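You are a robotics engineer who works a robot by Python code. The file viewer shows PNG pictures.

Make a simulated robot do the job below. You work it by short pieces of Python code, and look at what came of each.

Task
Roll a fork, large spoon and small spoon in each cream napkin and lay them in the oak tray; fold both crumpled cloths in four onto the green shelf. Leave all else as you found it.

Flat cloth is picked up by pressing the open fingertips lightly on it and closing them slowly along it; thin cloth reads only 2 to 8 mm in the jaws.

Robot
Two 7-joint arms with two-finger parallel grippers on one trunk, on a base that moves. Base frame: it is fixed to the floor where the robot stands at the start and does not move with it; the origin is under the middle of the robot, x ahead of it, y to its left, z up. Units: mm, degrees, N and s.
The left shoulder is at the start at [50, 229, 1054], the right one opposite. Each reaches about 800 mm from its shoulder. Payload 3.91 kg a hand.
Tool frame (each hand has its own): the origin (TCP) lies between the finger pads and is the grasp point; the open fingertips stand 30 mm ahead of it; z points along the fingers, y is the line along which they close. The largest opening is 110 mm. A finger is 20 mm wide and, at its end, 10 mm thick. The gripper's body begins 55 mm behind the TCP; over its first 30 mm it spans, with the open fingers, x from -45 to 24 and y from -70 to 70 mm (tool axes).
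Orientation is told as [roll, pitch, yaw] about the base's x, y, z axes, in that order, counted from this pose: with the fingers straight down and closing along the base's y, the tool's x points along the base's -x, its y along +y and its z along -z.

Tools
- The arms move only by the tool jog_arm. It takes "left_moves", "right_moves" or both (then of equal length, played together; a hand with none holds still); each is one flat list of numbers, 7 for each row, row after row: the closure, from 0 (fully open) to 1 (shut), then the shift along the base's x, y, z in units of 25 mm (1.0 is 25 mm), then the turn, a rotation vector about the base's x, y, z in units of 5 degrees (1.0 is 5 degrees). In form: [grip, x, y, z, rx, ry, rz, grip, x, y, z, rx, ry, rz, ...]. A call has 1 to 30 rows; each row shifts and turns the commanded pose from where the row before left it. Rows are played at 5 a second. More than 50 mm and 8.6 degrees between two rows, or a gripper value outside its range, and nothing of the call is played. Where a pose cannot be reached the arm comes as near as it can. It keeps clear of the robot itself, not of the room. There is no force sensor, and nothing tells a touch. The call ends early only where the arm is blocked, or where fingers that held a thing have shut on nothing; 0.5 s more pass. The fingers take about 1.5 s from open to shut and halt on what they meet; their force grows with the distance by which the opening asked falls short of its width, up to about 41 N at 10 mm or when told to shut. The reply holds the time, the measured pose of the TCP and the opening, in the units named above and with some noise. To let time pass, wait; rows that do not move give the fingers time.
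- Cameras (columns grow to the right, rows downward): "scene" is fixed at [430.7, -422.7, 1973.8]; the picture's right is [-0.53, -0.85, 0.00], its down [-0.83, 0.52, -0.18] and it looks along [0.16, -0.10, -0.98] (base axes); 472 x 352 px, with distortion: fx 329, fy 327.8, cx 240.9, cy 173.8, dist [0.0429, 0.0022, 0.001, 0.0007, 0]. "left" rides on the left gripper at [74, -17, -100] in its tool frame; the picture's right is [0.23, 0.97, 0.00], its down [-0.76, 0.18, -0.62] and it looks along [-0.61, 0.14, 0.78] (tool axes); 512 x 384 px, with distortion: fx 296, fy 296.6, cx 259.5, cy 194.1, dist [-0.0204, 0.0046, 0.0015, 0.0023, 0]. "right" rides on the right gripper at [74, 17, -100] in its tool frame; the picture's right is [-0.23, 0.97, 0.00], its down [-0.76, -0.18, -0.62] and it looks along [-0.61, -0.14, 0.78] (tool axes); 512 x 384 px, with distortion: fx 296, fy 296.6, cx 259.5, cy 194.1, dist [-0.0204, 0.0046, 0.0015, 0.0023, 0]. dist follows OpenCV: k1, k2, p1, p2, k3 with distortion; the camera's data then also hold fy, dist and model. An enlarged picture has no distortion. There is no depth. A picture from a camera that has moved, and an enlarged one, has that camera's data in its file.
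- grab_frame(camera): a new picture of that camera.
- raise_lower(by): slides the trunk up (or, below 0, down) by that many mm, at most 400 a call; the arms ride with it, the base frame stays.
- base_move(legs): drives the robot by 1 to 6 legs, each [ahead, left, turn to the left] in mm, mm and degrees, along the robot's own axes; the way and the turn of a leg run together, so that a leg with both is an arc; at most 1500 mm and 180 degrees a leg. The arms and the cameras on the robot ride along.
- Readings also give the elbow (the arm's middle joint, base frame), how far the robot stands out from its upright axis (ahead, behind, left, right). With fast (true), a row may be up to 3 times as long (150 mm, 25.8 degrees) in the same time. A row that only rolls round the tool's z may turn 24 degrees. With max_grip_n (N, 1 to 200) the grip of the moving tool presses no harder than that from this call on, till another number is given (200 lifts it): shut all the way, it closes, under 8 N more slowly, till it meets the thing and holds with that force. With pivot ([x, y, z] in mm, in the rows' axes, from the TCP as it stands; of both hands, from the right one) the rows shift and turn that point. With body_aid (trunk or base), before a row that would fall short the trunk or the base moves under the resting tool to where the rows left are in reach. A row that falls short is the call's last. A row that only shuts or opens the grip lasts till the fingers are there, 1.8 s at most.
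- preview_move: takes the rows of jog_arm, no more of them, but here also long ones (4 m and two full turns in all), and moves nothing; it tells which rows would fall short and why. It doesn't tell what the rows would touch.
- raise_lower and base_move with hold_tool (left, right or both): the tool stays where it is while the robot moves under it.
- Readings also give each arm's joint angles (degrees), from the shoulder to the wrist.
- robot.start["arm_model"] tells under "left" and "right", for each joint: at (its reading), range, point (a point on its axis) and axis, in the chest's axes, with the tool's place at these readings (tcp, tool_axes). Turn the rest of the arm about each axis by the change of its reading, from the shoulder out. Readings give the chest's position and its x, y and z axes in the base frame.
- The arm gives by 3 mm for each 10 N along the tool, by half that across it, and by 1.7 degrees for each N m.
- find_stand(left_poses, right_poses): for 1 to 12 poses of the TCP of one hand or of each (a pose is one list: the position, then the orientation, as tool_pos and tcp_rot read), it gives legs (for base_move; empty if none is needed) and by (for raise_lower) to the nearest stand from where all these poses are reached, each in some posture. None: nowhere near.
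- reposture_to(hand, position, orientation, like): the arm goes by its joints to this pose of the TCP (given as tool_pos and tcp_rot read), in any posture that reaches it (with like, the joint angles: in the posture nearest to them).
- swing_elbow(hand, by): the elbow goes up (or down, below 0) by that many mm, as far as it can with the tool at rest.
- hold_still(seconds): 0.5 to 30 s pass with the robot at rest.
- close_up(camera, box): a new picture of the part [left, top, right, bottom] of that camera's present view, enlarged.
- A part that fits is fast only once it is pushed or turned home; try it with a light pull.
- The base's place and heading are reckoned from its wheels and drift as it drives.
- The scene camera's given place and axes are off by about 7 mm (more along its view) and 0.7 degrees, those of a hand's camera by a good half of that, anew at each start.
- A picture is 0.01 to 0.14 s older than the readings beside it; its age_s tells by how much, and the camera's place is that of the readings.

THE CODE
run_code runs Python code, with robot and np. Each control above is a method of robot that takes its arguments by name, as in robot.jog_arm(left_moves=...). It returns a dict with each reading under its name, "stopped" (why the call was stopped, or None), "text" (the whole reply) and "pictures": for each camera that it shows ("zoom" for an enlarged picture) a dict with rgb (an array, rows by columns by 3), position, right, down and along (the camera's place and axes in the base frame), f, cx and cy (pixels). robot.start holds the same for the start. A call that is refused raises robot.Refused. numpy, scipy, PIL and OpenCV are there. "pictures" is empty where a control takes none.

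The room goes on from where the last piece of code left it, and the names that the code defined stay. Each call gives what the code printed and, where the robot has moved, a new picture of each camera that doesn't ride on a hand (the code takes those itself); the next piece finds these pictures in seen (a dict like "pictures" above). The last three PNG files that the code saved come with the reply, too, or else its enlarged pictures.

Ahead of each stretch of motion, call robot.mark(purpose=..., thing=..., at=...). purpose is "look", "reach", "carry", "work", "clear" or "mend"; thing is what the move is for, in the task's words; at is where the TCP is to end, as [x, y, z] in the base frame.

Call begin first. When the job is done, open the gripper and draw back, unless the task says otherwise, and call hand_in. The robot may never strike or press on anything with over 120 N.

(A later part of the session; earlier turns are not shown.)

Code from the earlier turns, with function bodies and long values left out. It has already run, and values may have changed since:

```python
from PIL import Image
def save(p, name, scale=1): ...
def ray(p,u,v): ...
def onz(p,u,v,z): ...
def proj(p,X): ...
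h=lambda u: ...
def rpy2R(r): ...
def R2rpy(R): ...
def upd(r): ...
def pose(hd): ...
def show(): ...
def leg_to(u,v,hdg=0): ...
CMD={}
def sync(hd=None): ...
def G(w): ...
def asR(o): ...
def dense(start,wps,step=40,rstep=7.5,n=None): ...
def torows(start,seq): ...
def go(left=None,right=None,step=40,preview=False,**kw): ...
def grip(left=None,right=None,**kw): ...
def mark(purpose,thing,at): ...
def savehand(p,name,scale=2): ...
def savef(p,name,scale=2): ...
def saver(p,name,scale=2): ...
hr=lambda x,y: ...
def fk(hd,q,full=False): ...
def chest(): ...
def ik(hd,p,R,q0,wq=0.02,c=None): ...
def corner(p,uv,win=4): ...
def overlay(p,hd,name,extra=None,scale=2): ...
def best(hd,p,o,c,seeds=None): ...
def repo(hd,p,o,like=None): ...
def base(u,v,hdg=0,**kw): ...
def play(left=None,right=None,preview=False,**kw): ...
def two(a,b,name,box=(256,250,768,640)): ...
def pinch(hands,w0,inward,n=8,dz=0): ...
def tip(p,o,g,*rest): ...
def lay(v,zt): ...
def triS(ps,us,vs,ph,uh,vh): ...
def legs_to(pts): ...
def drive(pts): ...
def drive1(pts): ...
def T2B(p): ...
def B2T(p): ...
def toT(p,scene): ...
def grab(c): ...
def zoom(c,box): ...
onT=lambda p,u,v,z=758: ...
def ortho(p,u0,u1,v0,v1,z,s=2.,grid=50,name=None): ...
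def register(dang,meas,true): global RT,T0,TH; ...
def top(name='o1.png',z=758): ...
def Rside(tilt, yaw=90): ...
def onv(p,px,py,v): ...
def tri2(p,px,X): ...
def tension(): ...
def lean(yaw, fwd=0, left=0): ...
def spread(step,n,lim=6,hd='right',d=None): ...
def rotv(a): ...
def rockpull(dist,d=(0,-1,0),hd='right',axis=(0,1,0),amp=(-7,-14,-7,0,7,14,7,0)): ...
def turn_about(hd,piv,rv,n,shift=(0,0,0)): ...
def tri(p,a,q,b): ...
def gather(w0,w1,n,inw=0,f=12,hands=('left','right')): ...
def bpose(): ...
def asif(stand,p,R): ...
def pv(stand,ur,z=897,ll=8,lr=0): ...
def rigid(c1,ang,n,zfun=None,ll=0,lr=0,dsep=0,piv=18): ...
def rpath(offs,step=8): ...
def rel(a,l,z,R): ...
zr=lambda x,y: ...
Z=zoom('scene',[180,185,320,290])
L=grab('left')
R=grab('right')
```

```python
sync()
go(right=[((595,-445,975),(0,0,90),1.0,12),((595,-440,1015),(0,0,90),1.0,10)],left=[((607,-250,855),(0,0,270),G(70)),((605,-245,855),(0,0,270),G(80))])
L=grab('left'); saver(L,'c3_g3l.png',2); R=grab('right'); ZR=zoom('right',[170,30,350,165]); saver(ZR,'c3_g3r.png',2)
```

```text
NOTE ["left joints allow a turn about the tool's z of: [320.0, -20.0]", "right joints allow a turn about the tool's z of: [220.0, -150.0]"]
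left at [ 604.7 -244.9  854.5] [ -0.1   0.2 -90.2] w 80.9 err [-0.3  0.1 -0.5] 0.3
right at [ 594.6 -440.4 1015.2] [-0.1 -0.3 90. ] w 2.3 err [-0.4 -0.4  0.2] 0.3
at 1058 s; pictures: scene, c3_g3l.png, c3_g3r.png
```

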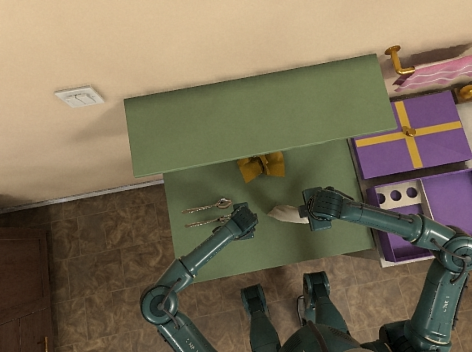

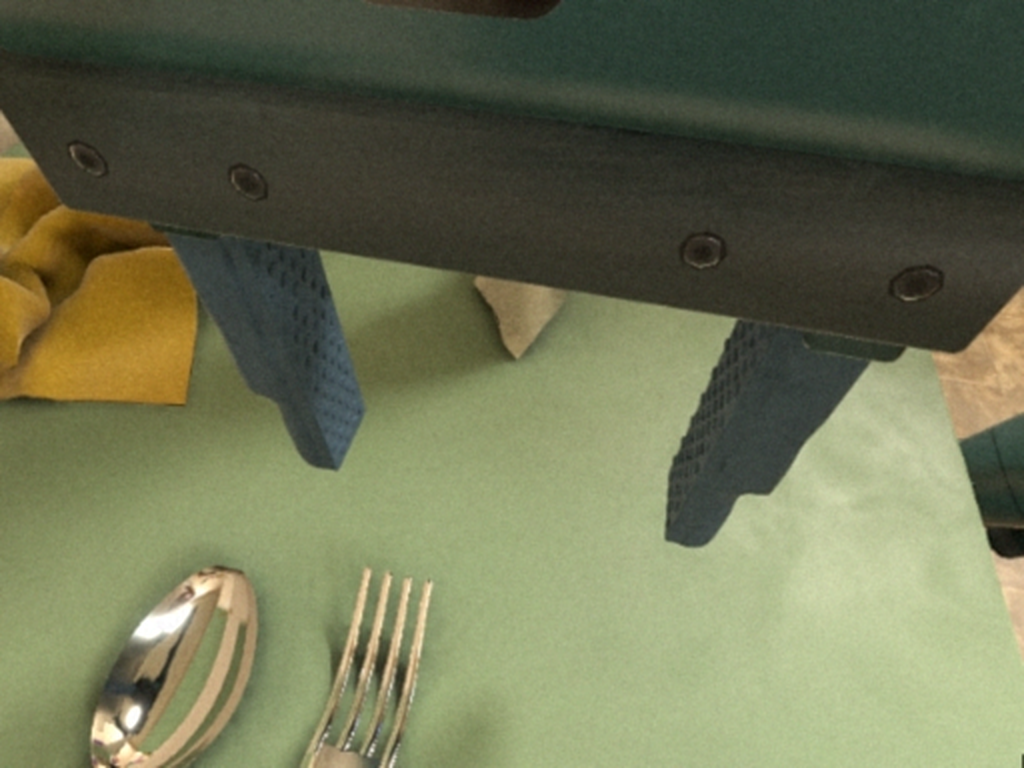

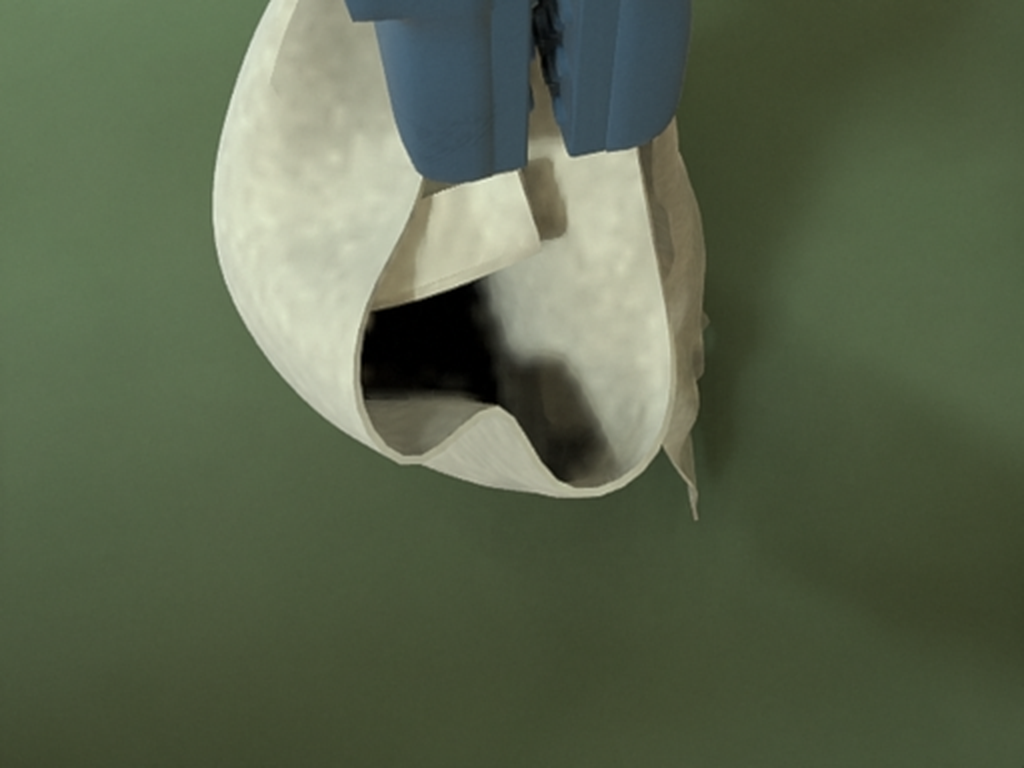

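```python
go(right=[((595,-455,1040),(0,0,90),1.0,7),((595,-470,1060),(0,0,90),1.0,7)],left=[((603,-275,850),lean(270,0,-12),G(90)),((600,-300,845),lean(270,0,-25),G(100))])
L=grab('left'); saver(L,'c3_g4l.png',2); R=grab('right'); ZR=zoom('right',[170,0,350,135]); saver(ZR,'c3_g4r.png',2)
```

```text
NOTE ["left joints allow a turn about the tool's z of: [310.0, -30.0]", "right joints allow a turn about the tool's z of: [220.0, -140.0]"]
left at [ 599.4 -299.7  844.7] [  0.3 -24.9 -90.3] w 100.7 err [-0.6  0.3 -0.3] 0.3
right at [ 594.3 -470.6 1060.7] [ 0.  -0.3 90. ] w 2.3 err [-0.7 -0.6  0.7] 0.3
at 1060 s; pictures: scene, c3_g4l.png, c3_g4r.png
```

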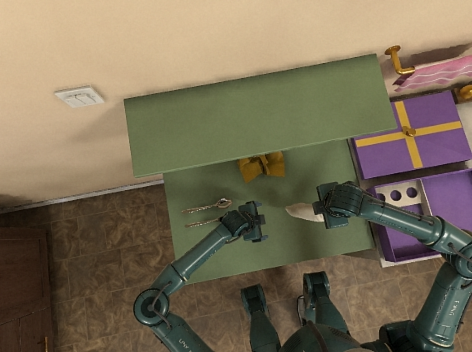

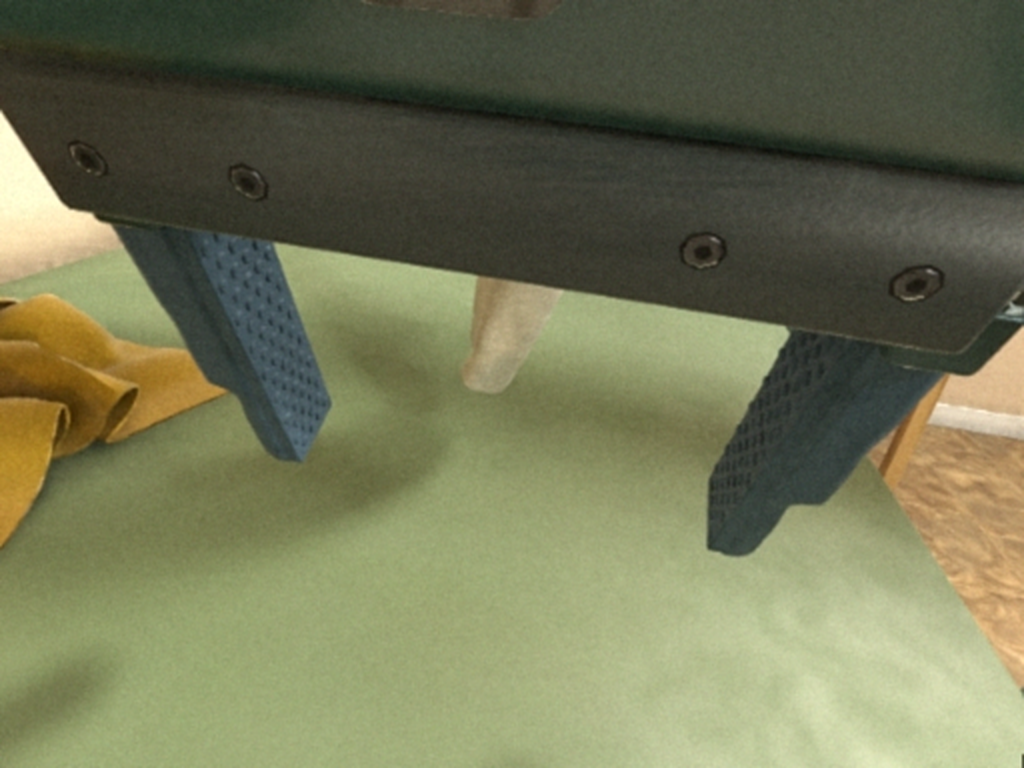

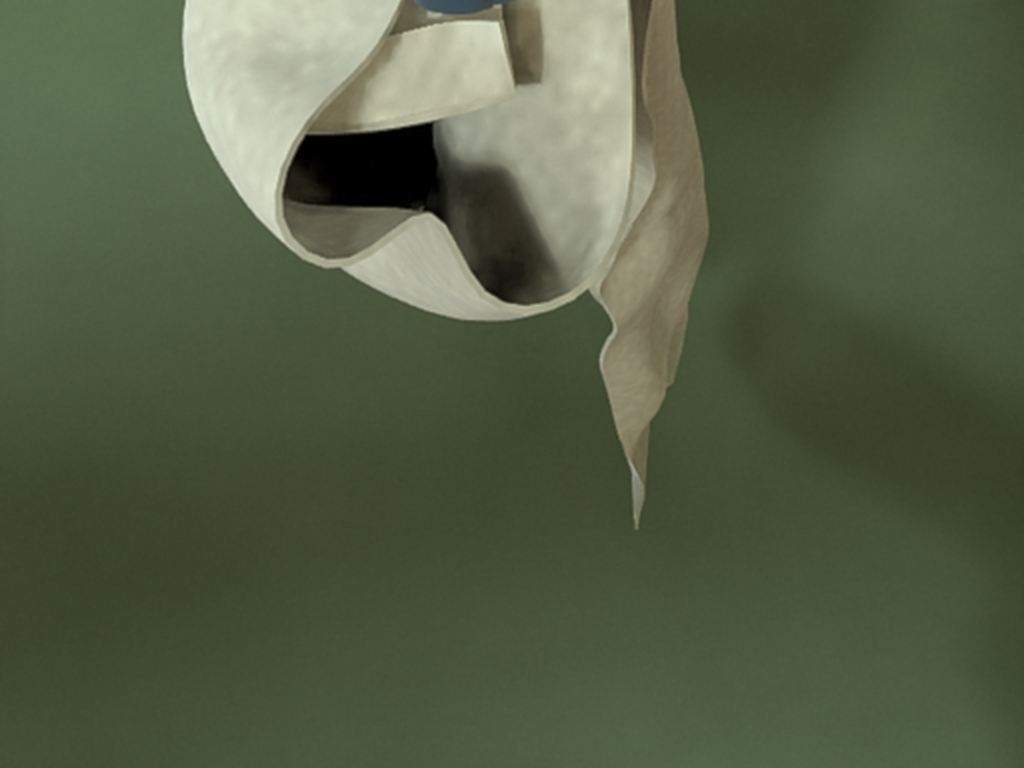

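```python
ZR=zoom('right',[255,75,315,125]); im=np.asarray(ZR['rgb']).astype(float); im=255*(im/255)**0.45
Image.fromarray(im.astype(np.uint8)).rotate(180).resize((1024,853)).save('c3_g5r.png')
Z=zoom('scene',[265,180,345,240]); save(Z,'c3_g5z.png',2)
```

```text
at 1060 s; pictures: c3_g5r.png, c3_g5z.png
```

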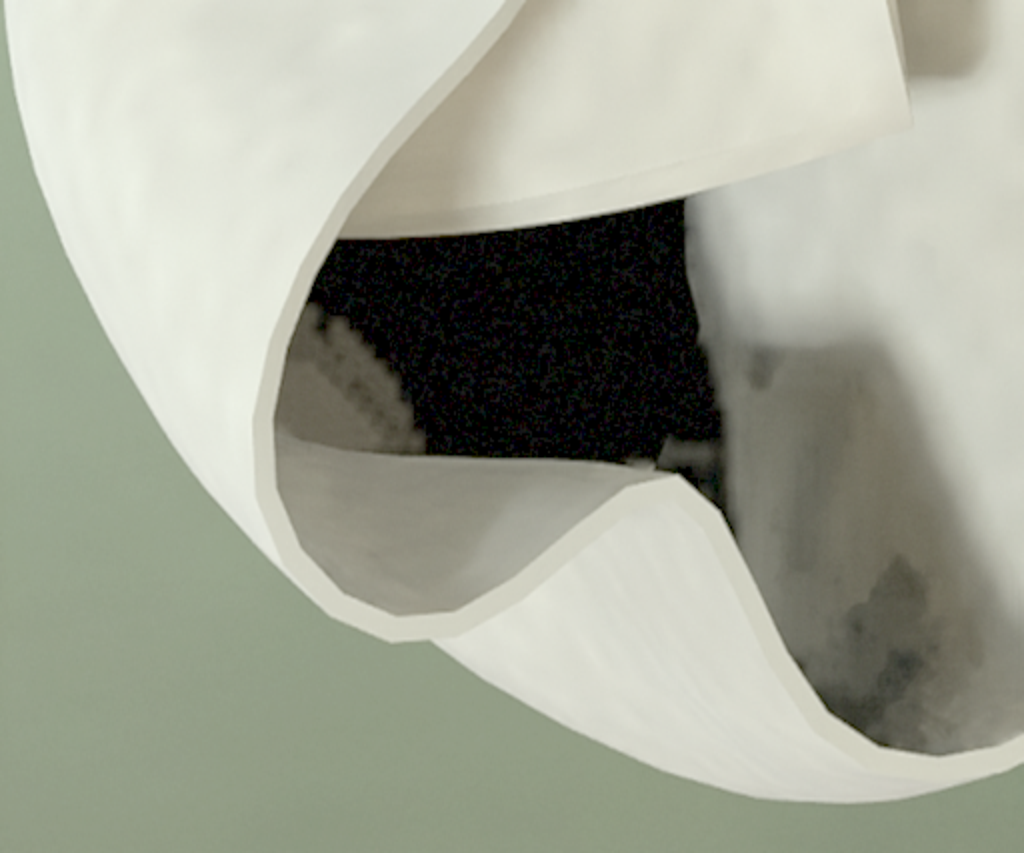

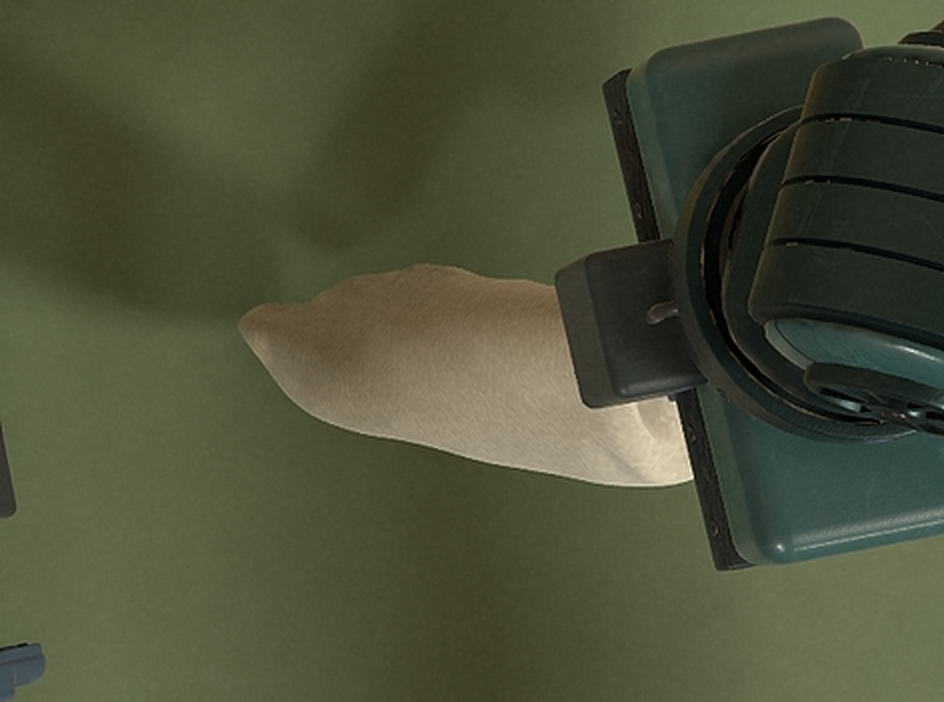

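```python
mark('mend','second cream napkin',(580,-560,800))
go(left=[((610,-230,880),lean(240,0,-10),G(60),30),((620,-170,900),(0,0,185),G(32),30)],right=[((590,-420,1062),(0,0,90),1.0,14),((585,-375,1058),(0,0,90),1.0,12)])
go(right=[((583,-385,1025),(0,0,90),1.0,12),((580,-460,945),(0,0,90),1.0,18),((580,-535,850),(0,0,90),1.0,18),((580,-562,803),(0,0,90),1.0,12)])
grip(right=G(26))
go(right=[((580,-572,835),(0,0,90),G(30),14),((590,-600,890),(0,0,90),G(60),25)])
R=grab('right'); ZR=zoom('right',[130,70,390,265]); saver(ZR,'c3_g6r.png',2)
Z=top('c3_g6o.png',762)
```

```text
NOTE ["left joints allow a turn about the tool's z of: [220.0, -120.0]", "right joints allow a turn about the tool's z of: [220.0, -150.0]"]
left at [ 619.4 -170.1  900.2] [  -0.1    0.2 -175.2] w 32.3 err [-0.6 -0.1  0.2] 0.3
right at [ 584.6 -375.7 1057.8] [-0.1 -0.3 90. ] w 2.3 err [-0.4 -0.7 -0.2] 0.3
NOTE ["right joints allow a turn about the tool's z of: [200.0, -140.0]"]
right at [ 580.3 -562.2  803.2] [-0.1 -0.3 90.1] w 2.3 err [ 0.3 -0.2  0.2] 0.3
NOTE ["right joints allow a turn about the tool's z of: [200.0, -140.0]"]
right at [ 580.2 -562.3  803.2] [-0.1 -0.3 90.1] w 26.1 err [ 0.2 -0.3  0.2] 0.3
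NOTE ["right joints allow a turn about the tool's z of: [210.0, -130.0]"]
right at [ 590.5 -600.6  890.7] [-0.2 -0.3 90. ] w 60.1 err [ 0.5 -0.6  0.7] 0.4
at 1070 s; pictures: scene, c3_g6r.png, c3_g6o.png
```

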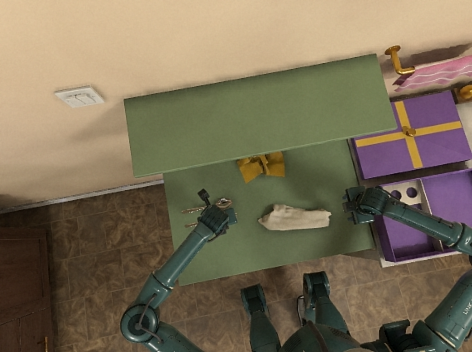

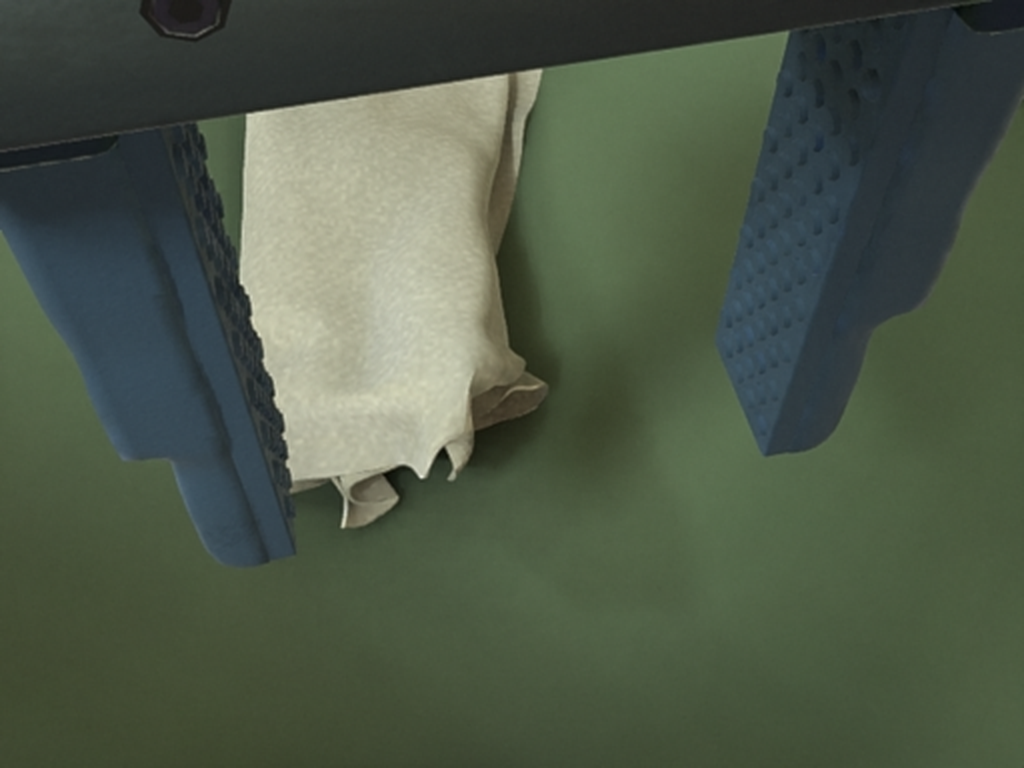

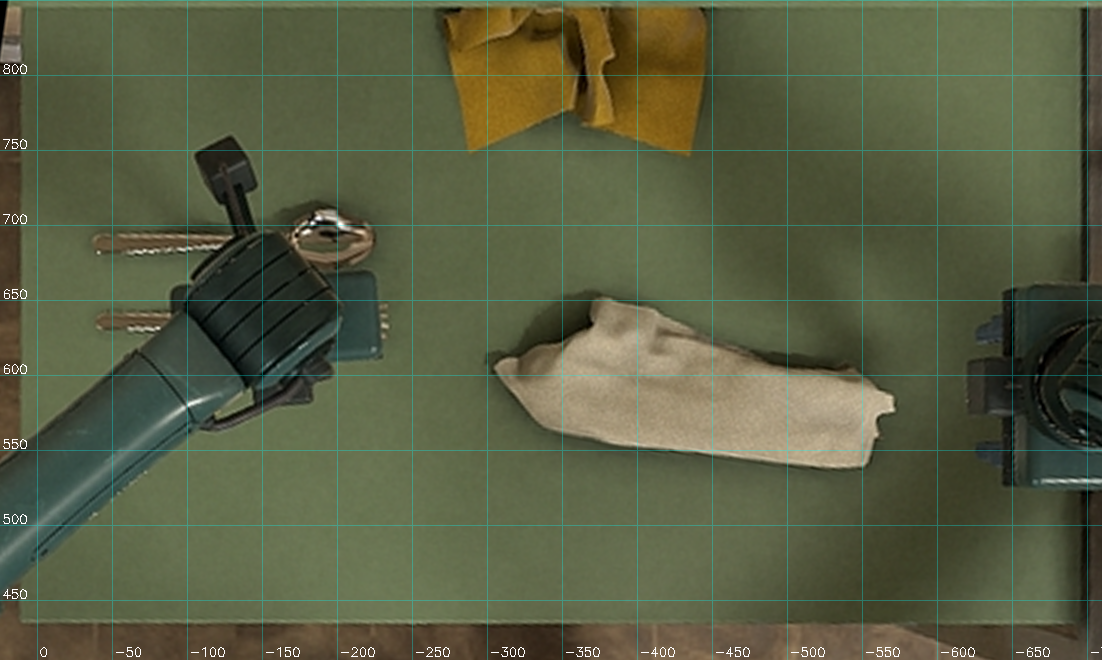

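```python
Z=zoom('scene',[252,192,312,237]); ortho(Z,540,680,-450,-280,765,6,grid=10,name='c3_g7z.png')
ZR=zoom('right',[240,110,340,185]); saver(ZR,'c3_g7r.png',2)
ortho(R,520,630,-610,-500,770,7,grid=10,name='c3_g7o.png');
```

```text
at 1070 s; pictures: c3_g7z.png, c3_g7r.png, c3_g7o.png
```

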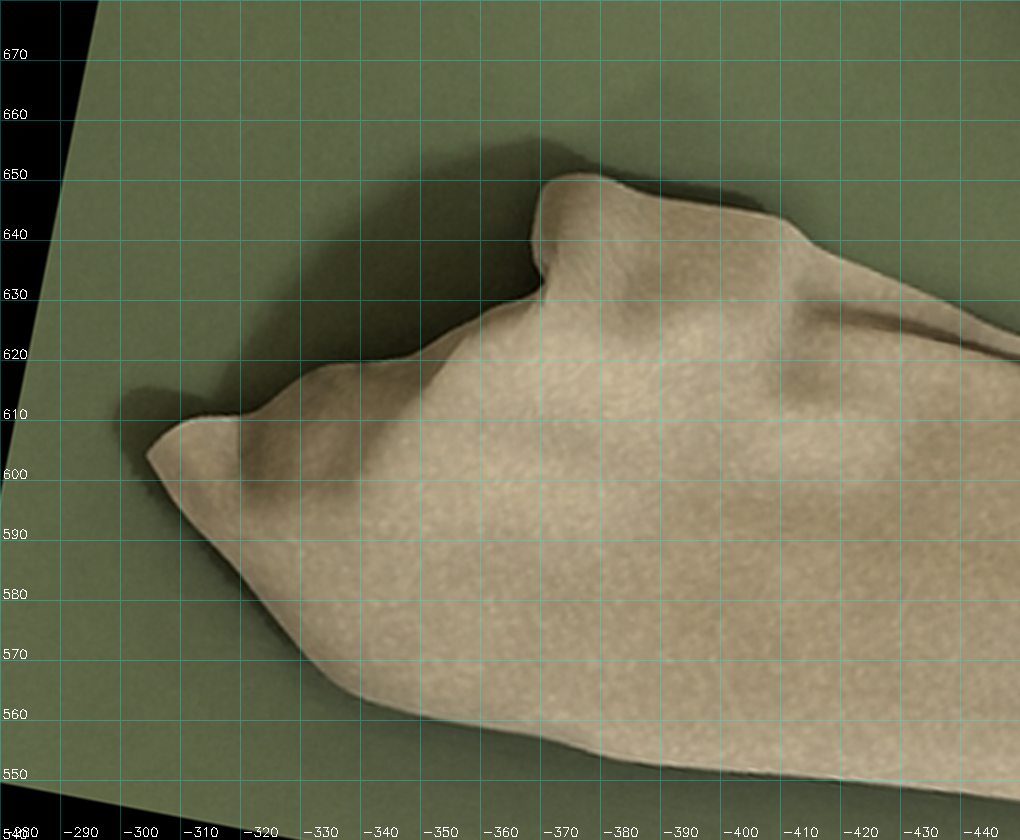

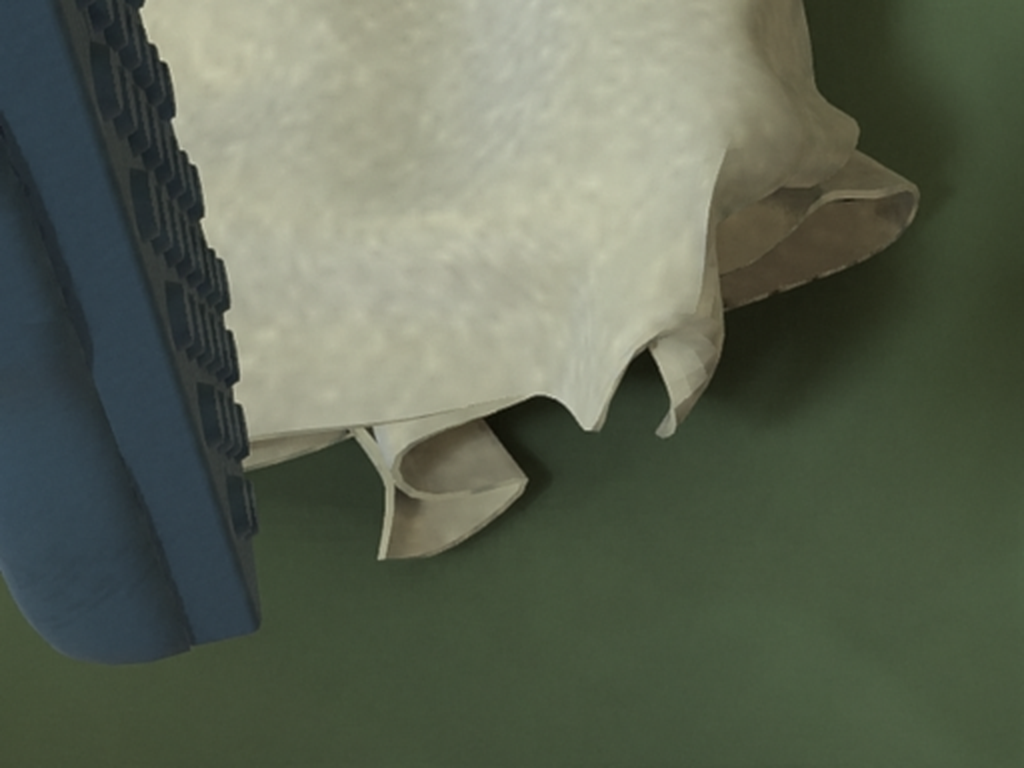

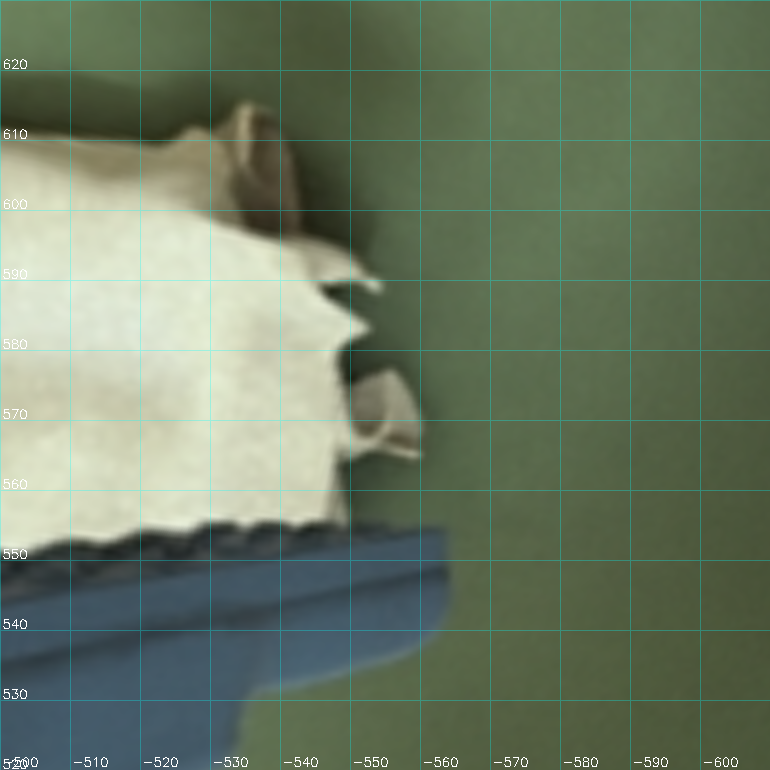

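```python
print([onv(ZR,*hr(665,432),v).round() for v in (-556,-560,-564,-568)])
go(right=[((587,-566,840),(0,0,90),G(28),20),((586,-560,818),(0,0,90),G(26),12),((586,-559,803),(0,0,90),G(26),6)])
R=grab('right'); ZR=zoom('right',[190,100,330,205]); saver(ZR,'c3_g8a.png',2)
grip(right=1.0,max_grip_n=30)
go(right=[((582,-558,830),(0,0,90),1.0,10),((555,-535,900),(0,0,90),1.0,14),((540,-500,970),(0,0,90),1.0,14)])
R=grab('right'); saver(R,'c3_g8r.png',2)
Z=zoom('scene',[245,175,355,257.5]); save(Z,'c3_g8z.png',2)
```

```text
[array([ 588., -556.,  775.]), array([ 588., -560.,  782.]), array([ 587., -564.,  789.]), array([ 587., -568.,  796.])]
NOTE ["right joints allow a turn about the tool's z of: [210.0, -140.0]"]
right at [ 586.2 -559.5  802.9] [-0.1 -0.2 90. ] w 26.7 err [ 0.2 -0.5 -0.1] 0.2
NOTE ["right joints allow a turn about the tool's z of: [210.0, -140.0]"]
right at [ 586.1 -559.3  802.7] [-0.1 -0.2 90.1] w 2.3 err [ 0.1 -0.3 -0.3] 0.2
NOTE ["right joints allow a turn about the tool's z of: [210.0, -150.0]"]
right at [ 540.6 -499.8  970.5] [-0.1 -0.2 90. ] w 2.3 err [0.6 0.2 0.5] 0.2
at 1077 s; pictures: scene, c3_g8a.png, c3_g8r.png, c3_g8z.png
```

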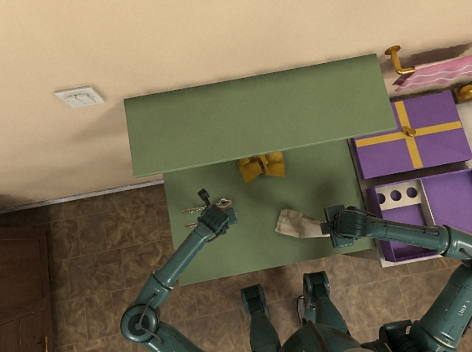

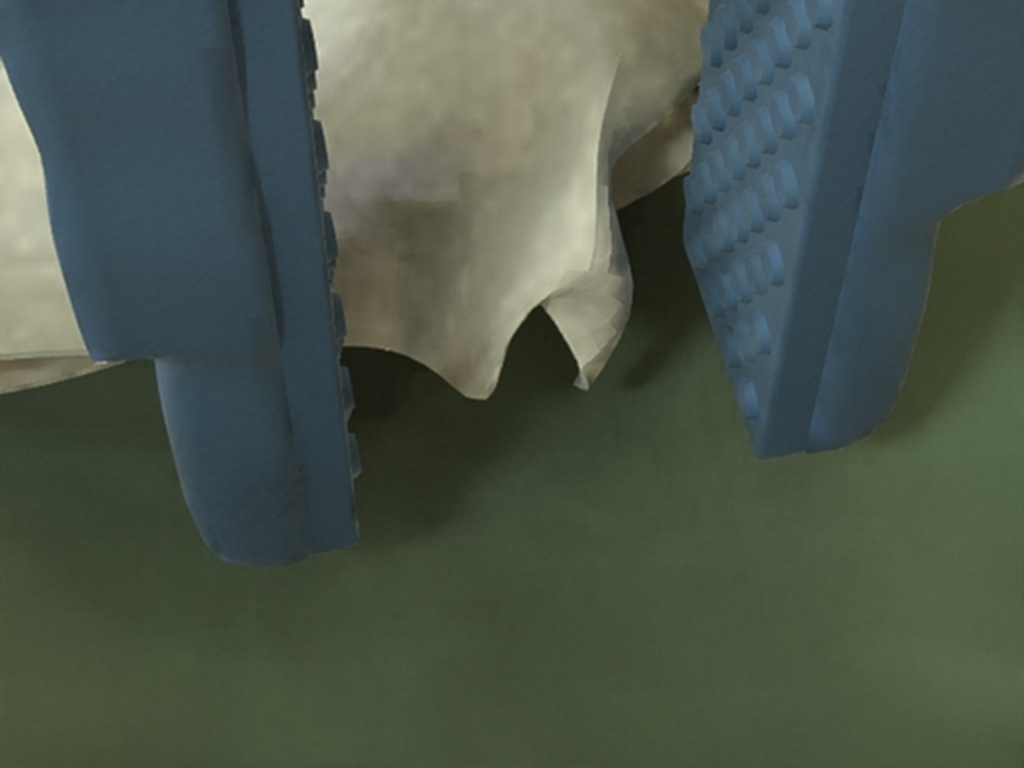

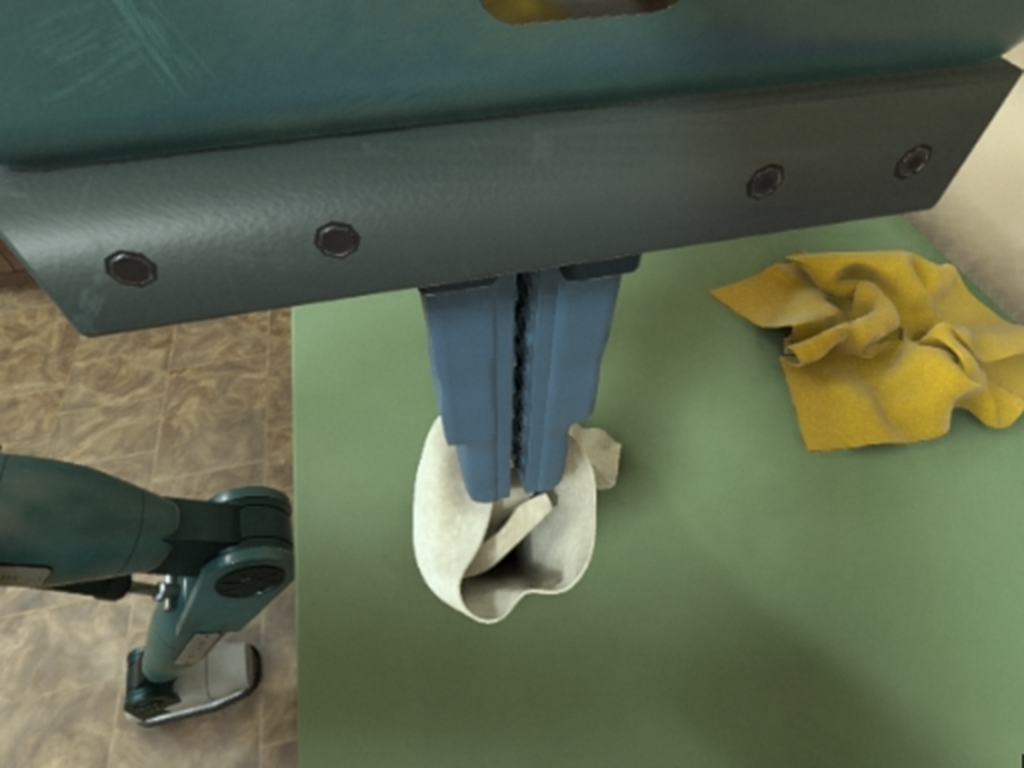

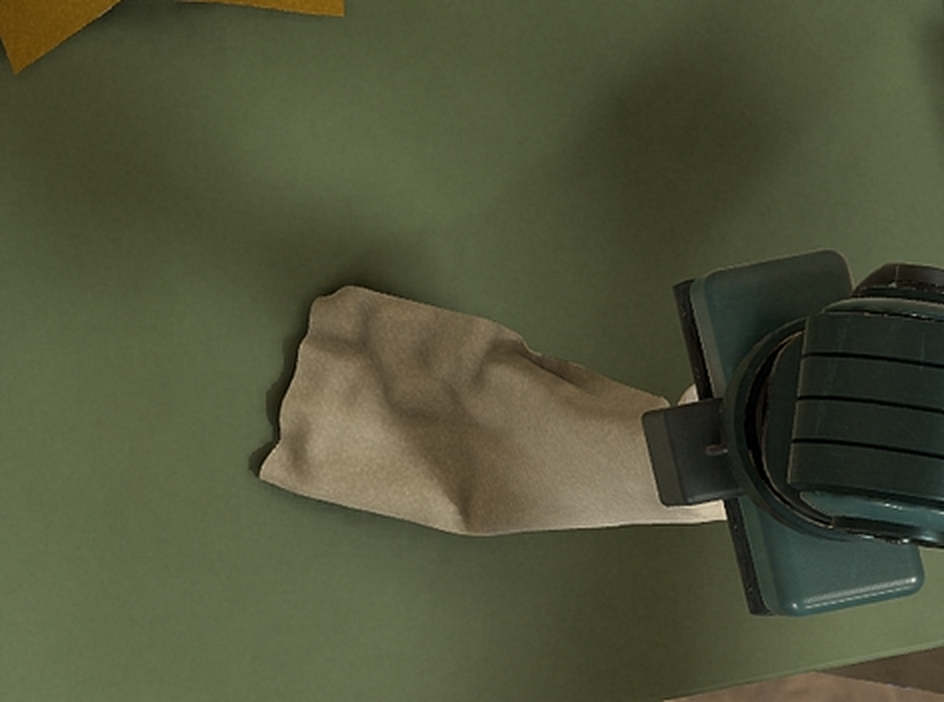

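```python
go(right=[((545,-555,910),(0,0,90),1.0,16),((560,-605,835),(0,0,90),1.0,16)],left=[((630,-280,890),(0,0,200),G(32),25),((635,-360,850),(0,0,215),G(32),25)])
L=grab('left'); saver(L,'c3_g9l.png',2)
Z=zoom('scene',[255,180,345,247.5]); ortho(Z,520,700,-620,-360,765,4,grid=20,name='c3_g9z.png');
```

```text
NOTE ["left joints allow a turn about the tool's z of: [270.0, -90.0]", "right joints allow a turn about the tool's z of: [200.0, -140.0]"]
left at [ 634.4 -360.   849.4] [  -0.1    0.1 -145.2] w 32.3 err [-0.6  0.  -0.6] 0.2
right at [ 560.6 -605.9  835.1] [-0.1 -0.1 90.1] w 2.3 err [ 0.6 -0.9  0.1] 0.2
at 1080 s; pictures: scene, c3_g9l.png, c3_g9z.png
```

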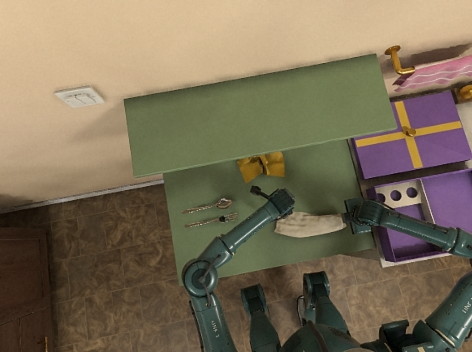

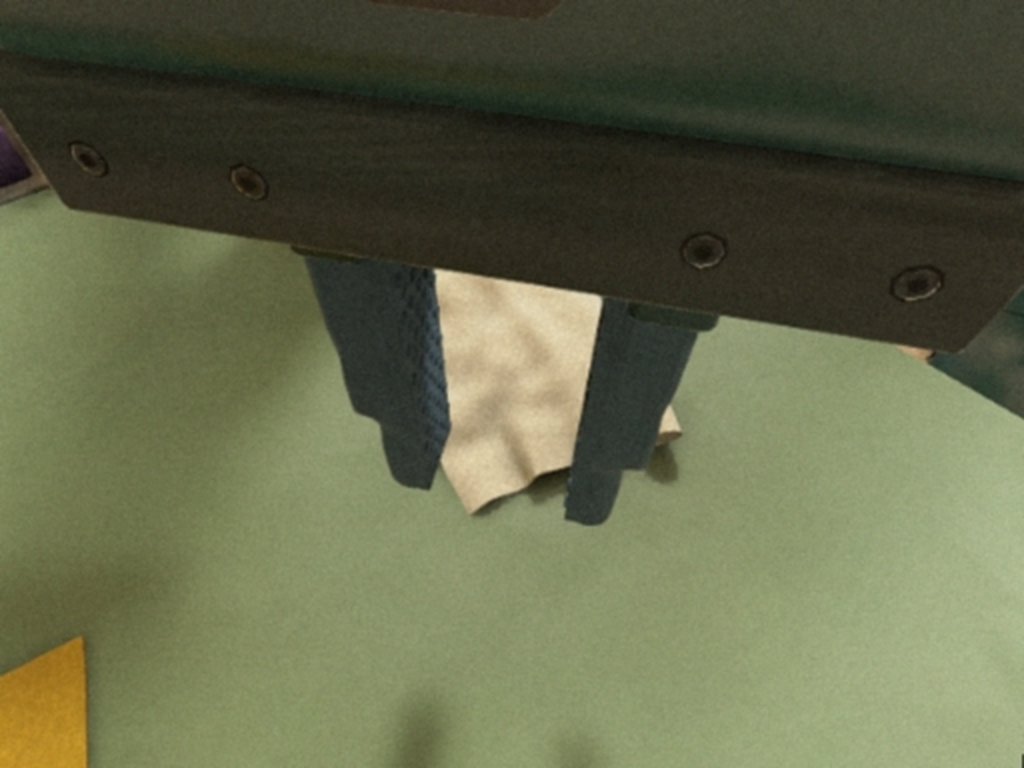

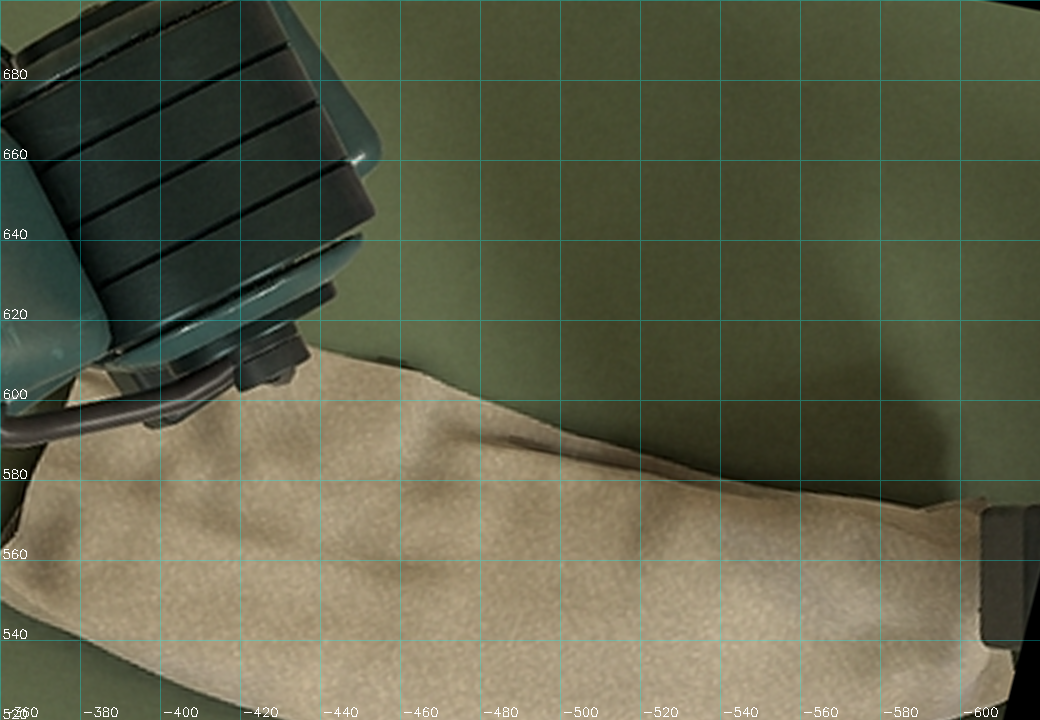

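```python
c=onT(L,*hr(473,513),762); e1=onT(L,*hr(443,462),763); e2=onT(L,*hr(535,477),766); print(c,e1,e2)
b=(e1-c)/np.linalg.norm(e1-c)+(e2-c)/np.linalg.norm(e2-c); b[2]=0; b/=np.linalg.norm(b); yaw=np.degrees(np.arctan2(b[1],b[0]))%360; print(b,yaw)
t=c+b*12
mark('mend','second cream napkin',(t[0],t[1],789))
go(left=[((t[0],t[1],812),(0,0,yaw),G(30),15),((t[0],t[1],788.5),(0,0,yaw),G(30),7)])
L=grab('left'); ZL=zoom('left',[170,85,350,220]); saver(ZL,'c3_h1a.png',2)
try: pinch(['left'],30,{},n=5)
except Exception as e: print(e)
grip(left=1.0)
L=grab('left'); ZL=zoom('left',[170,85,350,220]); saver(ZL,'c3_h1b.png',2)
```

```text
[ 633.4 -376.6  762. ] [ 628.8 -398.8  763. ] [ 609.6 -370.9  766. ]
[-0.8 -0.5  0. ] 212.75073102780252
NOTE ["left joints allow a turn about the tool's z of: [270.0, -70.0]"]
left at [ 622.7 -383.3  789.4] [  -0.2    0.1 -147.3] w 29.4 err [-0.6 -0.1  0.9] 0.2
NOTE ["left joints allow a turn about the tool's z of: [270.0, -70.0]"]
left at [ 622.4 -383.   789.4] [   0.1   -0.1 -147.3] w 2.0 err [-0.8  0.1  0.9] 0.2
NOTE ["left joints allow a turn about the tool's z of: [270.0, -70.0]"]
left at [ 622.4 -383.   789.4] [   0.1   -0.1 -147.3] w 2.0 err [-0.8  0.1  0.9] 0.2
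at 1099 s; pictures: scene, c3_h1a.png, c3_h1b.png
```

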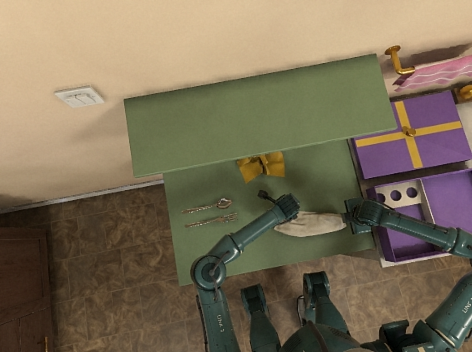

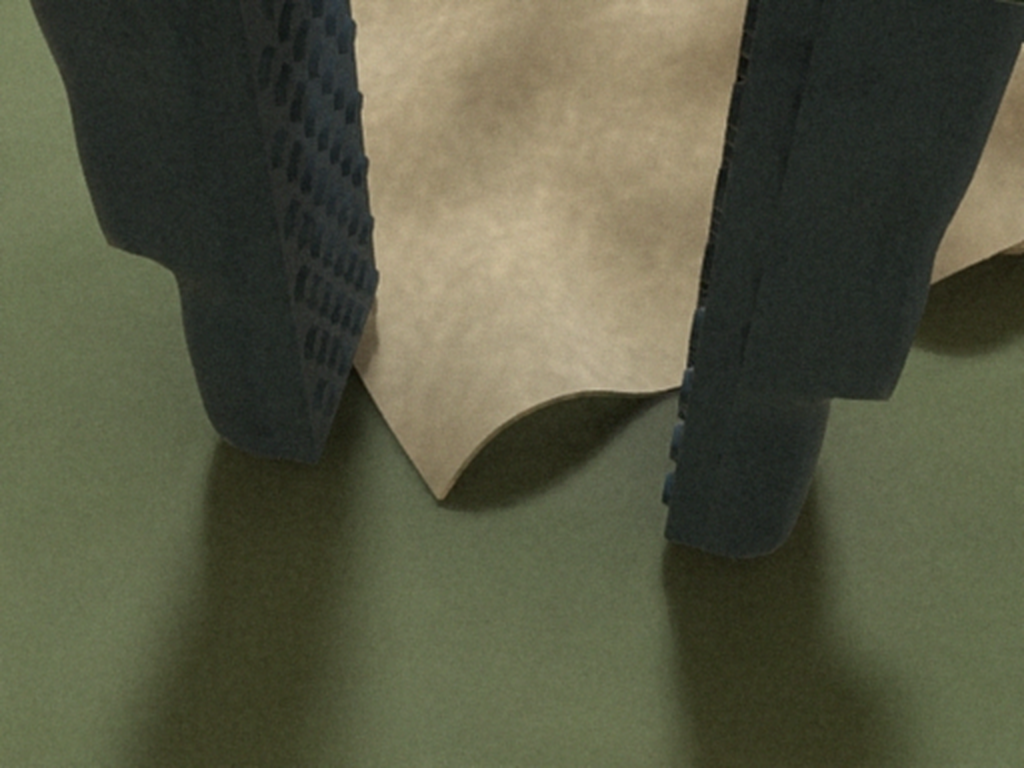

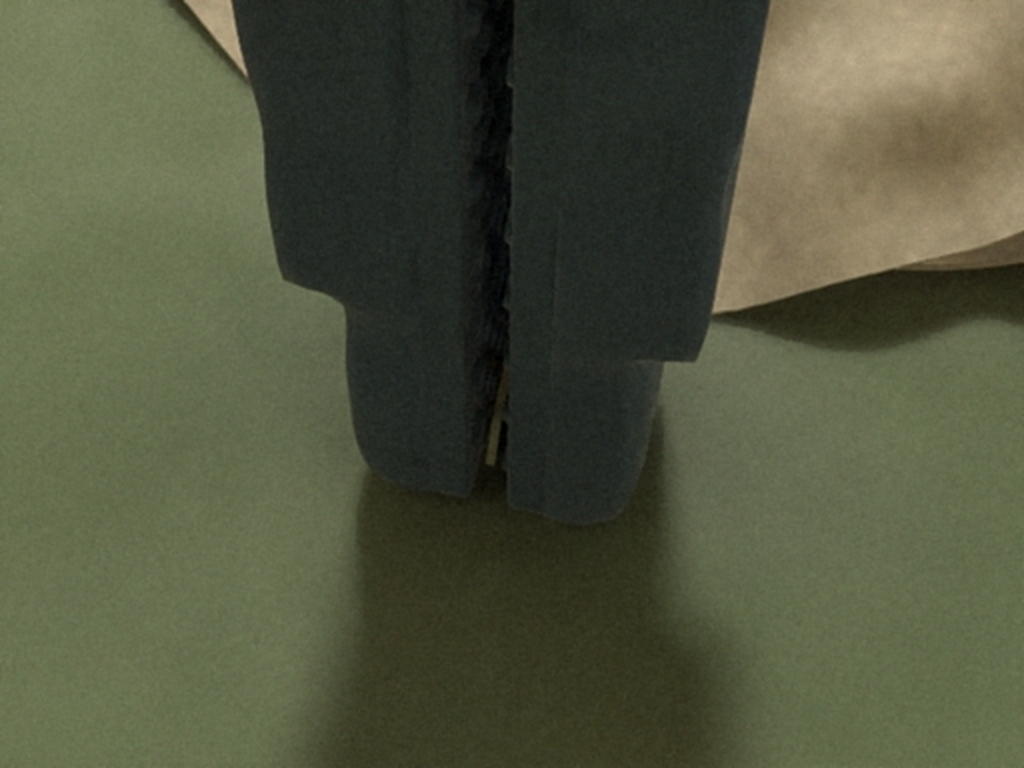

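```python
go(left=[((618,-378,815),(0,0,213),1.0,8),((600,-345,880),(0,0,225),1.0,14),((590,-335,930),(0,0,235),1.0,14)],
   right=[((565,-604,845),(0,0,90),1.0,8),((582,-585,890),(0,0,95),1.0,14),((590,-575,933),(0,0,100),1.0,14)])
spread(4,5,lim=1.5)
L=grab('left'); R=grab('right'); two(L,R,'c3_h2.png',box=(150,200,870,768))
Z=zoom('scene',[255,175,355,250]); save(Z,'c3_h2z.png',2)
```

```text
NOTE ["left joints allow a turn about the tool's z of: [290.0, -50.0]", "right joints allow a turn about the tool's z of: [230.0, -130.0]"]
left at [ 589.1 -335.2  930.4] [   0.1    0.1 -125.4] w 2.0 err [-0.9 -0.2  0.4] 0.4
right at [ 590.5 -575.9  932.5] [  0.   -0.2 100.1] w 2.3 err [ 0.5 -0.9 -0.5] 0.2
sep 245.0 tension mm -0.8 w 2.0 2.3
sep 248.0 tension mm -0.3 w 2.0 2.3
sep 253.0 tension mm -0.7 w 2.0 2.3
sep 256.0 tension mm 0.1 w 2.0 2.3
sep 258.0 tension mm 1.9 w 2.0 2.3
at 1108 s; pictures: scene, c3_h2.png, c3_h2z.png
```

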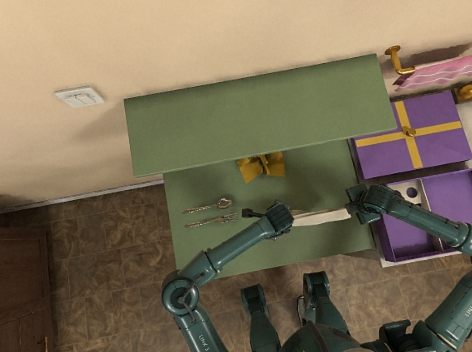

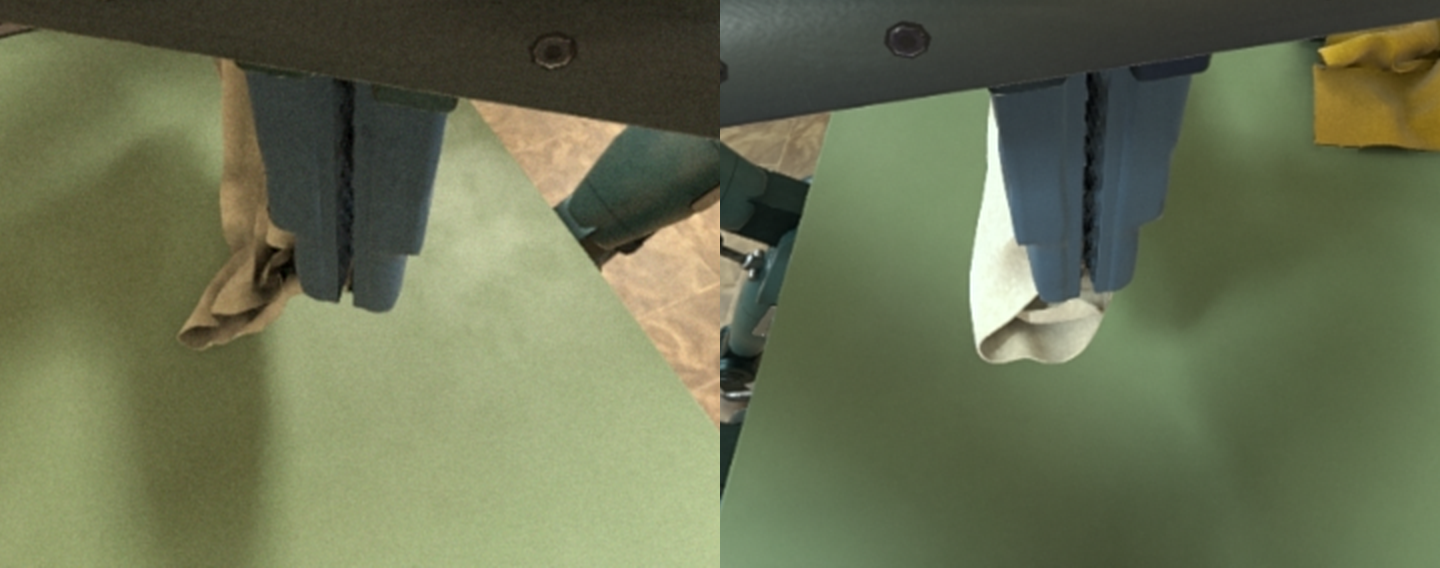

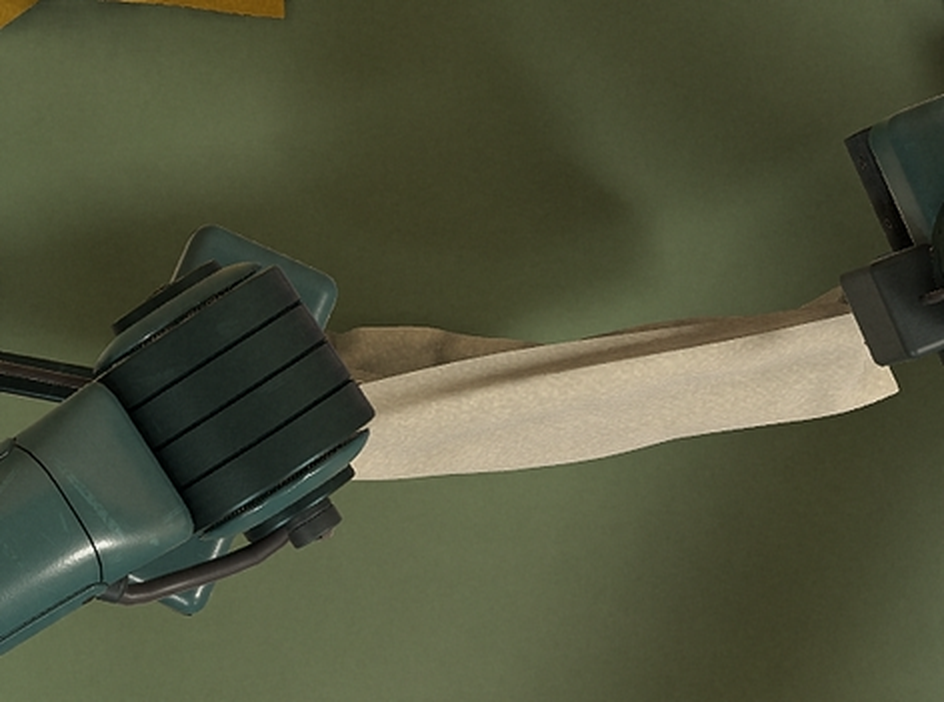

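```python
c0=(CMD['left'][0]+CMD['right'][0])/2; print(c0)
CMD_=dict(CMD)
sq=rpath([np.array(w)-c0 for w in [(615,-462,885),(605,-462,850),(560,-462,815),(520,-462,799)]],14)
n=len(sq['right']); sq['right']=[(p+[0,4*min(1,(i+1)/3),0],R_,g) for i,(p,R_,g) in enumerate(sq['right'])]
play(**sq)
L=grab('left'); R=grab('right'); two(L,R,'c3_h3.png',box=(150,200,870,768))
Z=zoom('scene',[255,180,355,255]); save(Z,'c3_h3z.png',2)
```

```text
[ 590.  -465.   931.6]
NOTE ["left joints allow a turn about the tool's z of: [310.0, -30.0]", "right joints allow a turn about the tool's z of: [200.0, -130.0]"]
left at [ 519.3 -332.4  797.3] [   0.     0.  -124.9] w 2.0 err [-0.7 -0.4 -0.1] 0.1
right at [ 519.7 -588.4  801. ] [ -0.1  -0.1 100.1] w 2.3 err [-0.3 -0.4  0.4] 0.2
at 1111 s; pictures: scene, c3_h3.png, c3_h3z.png
```

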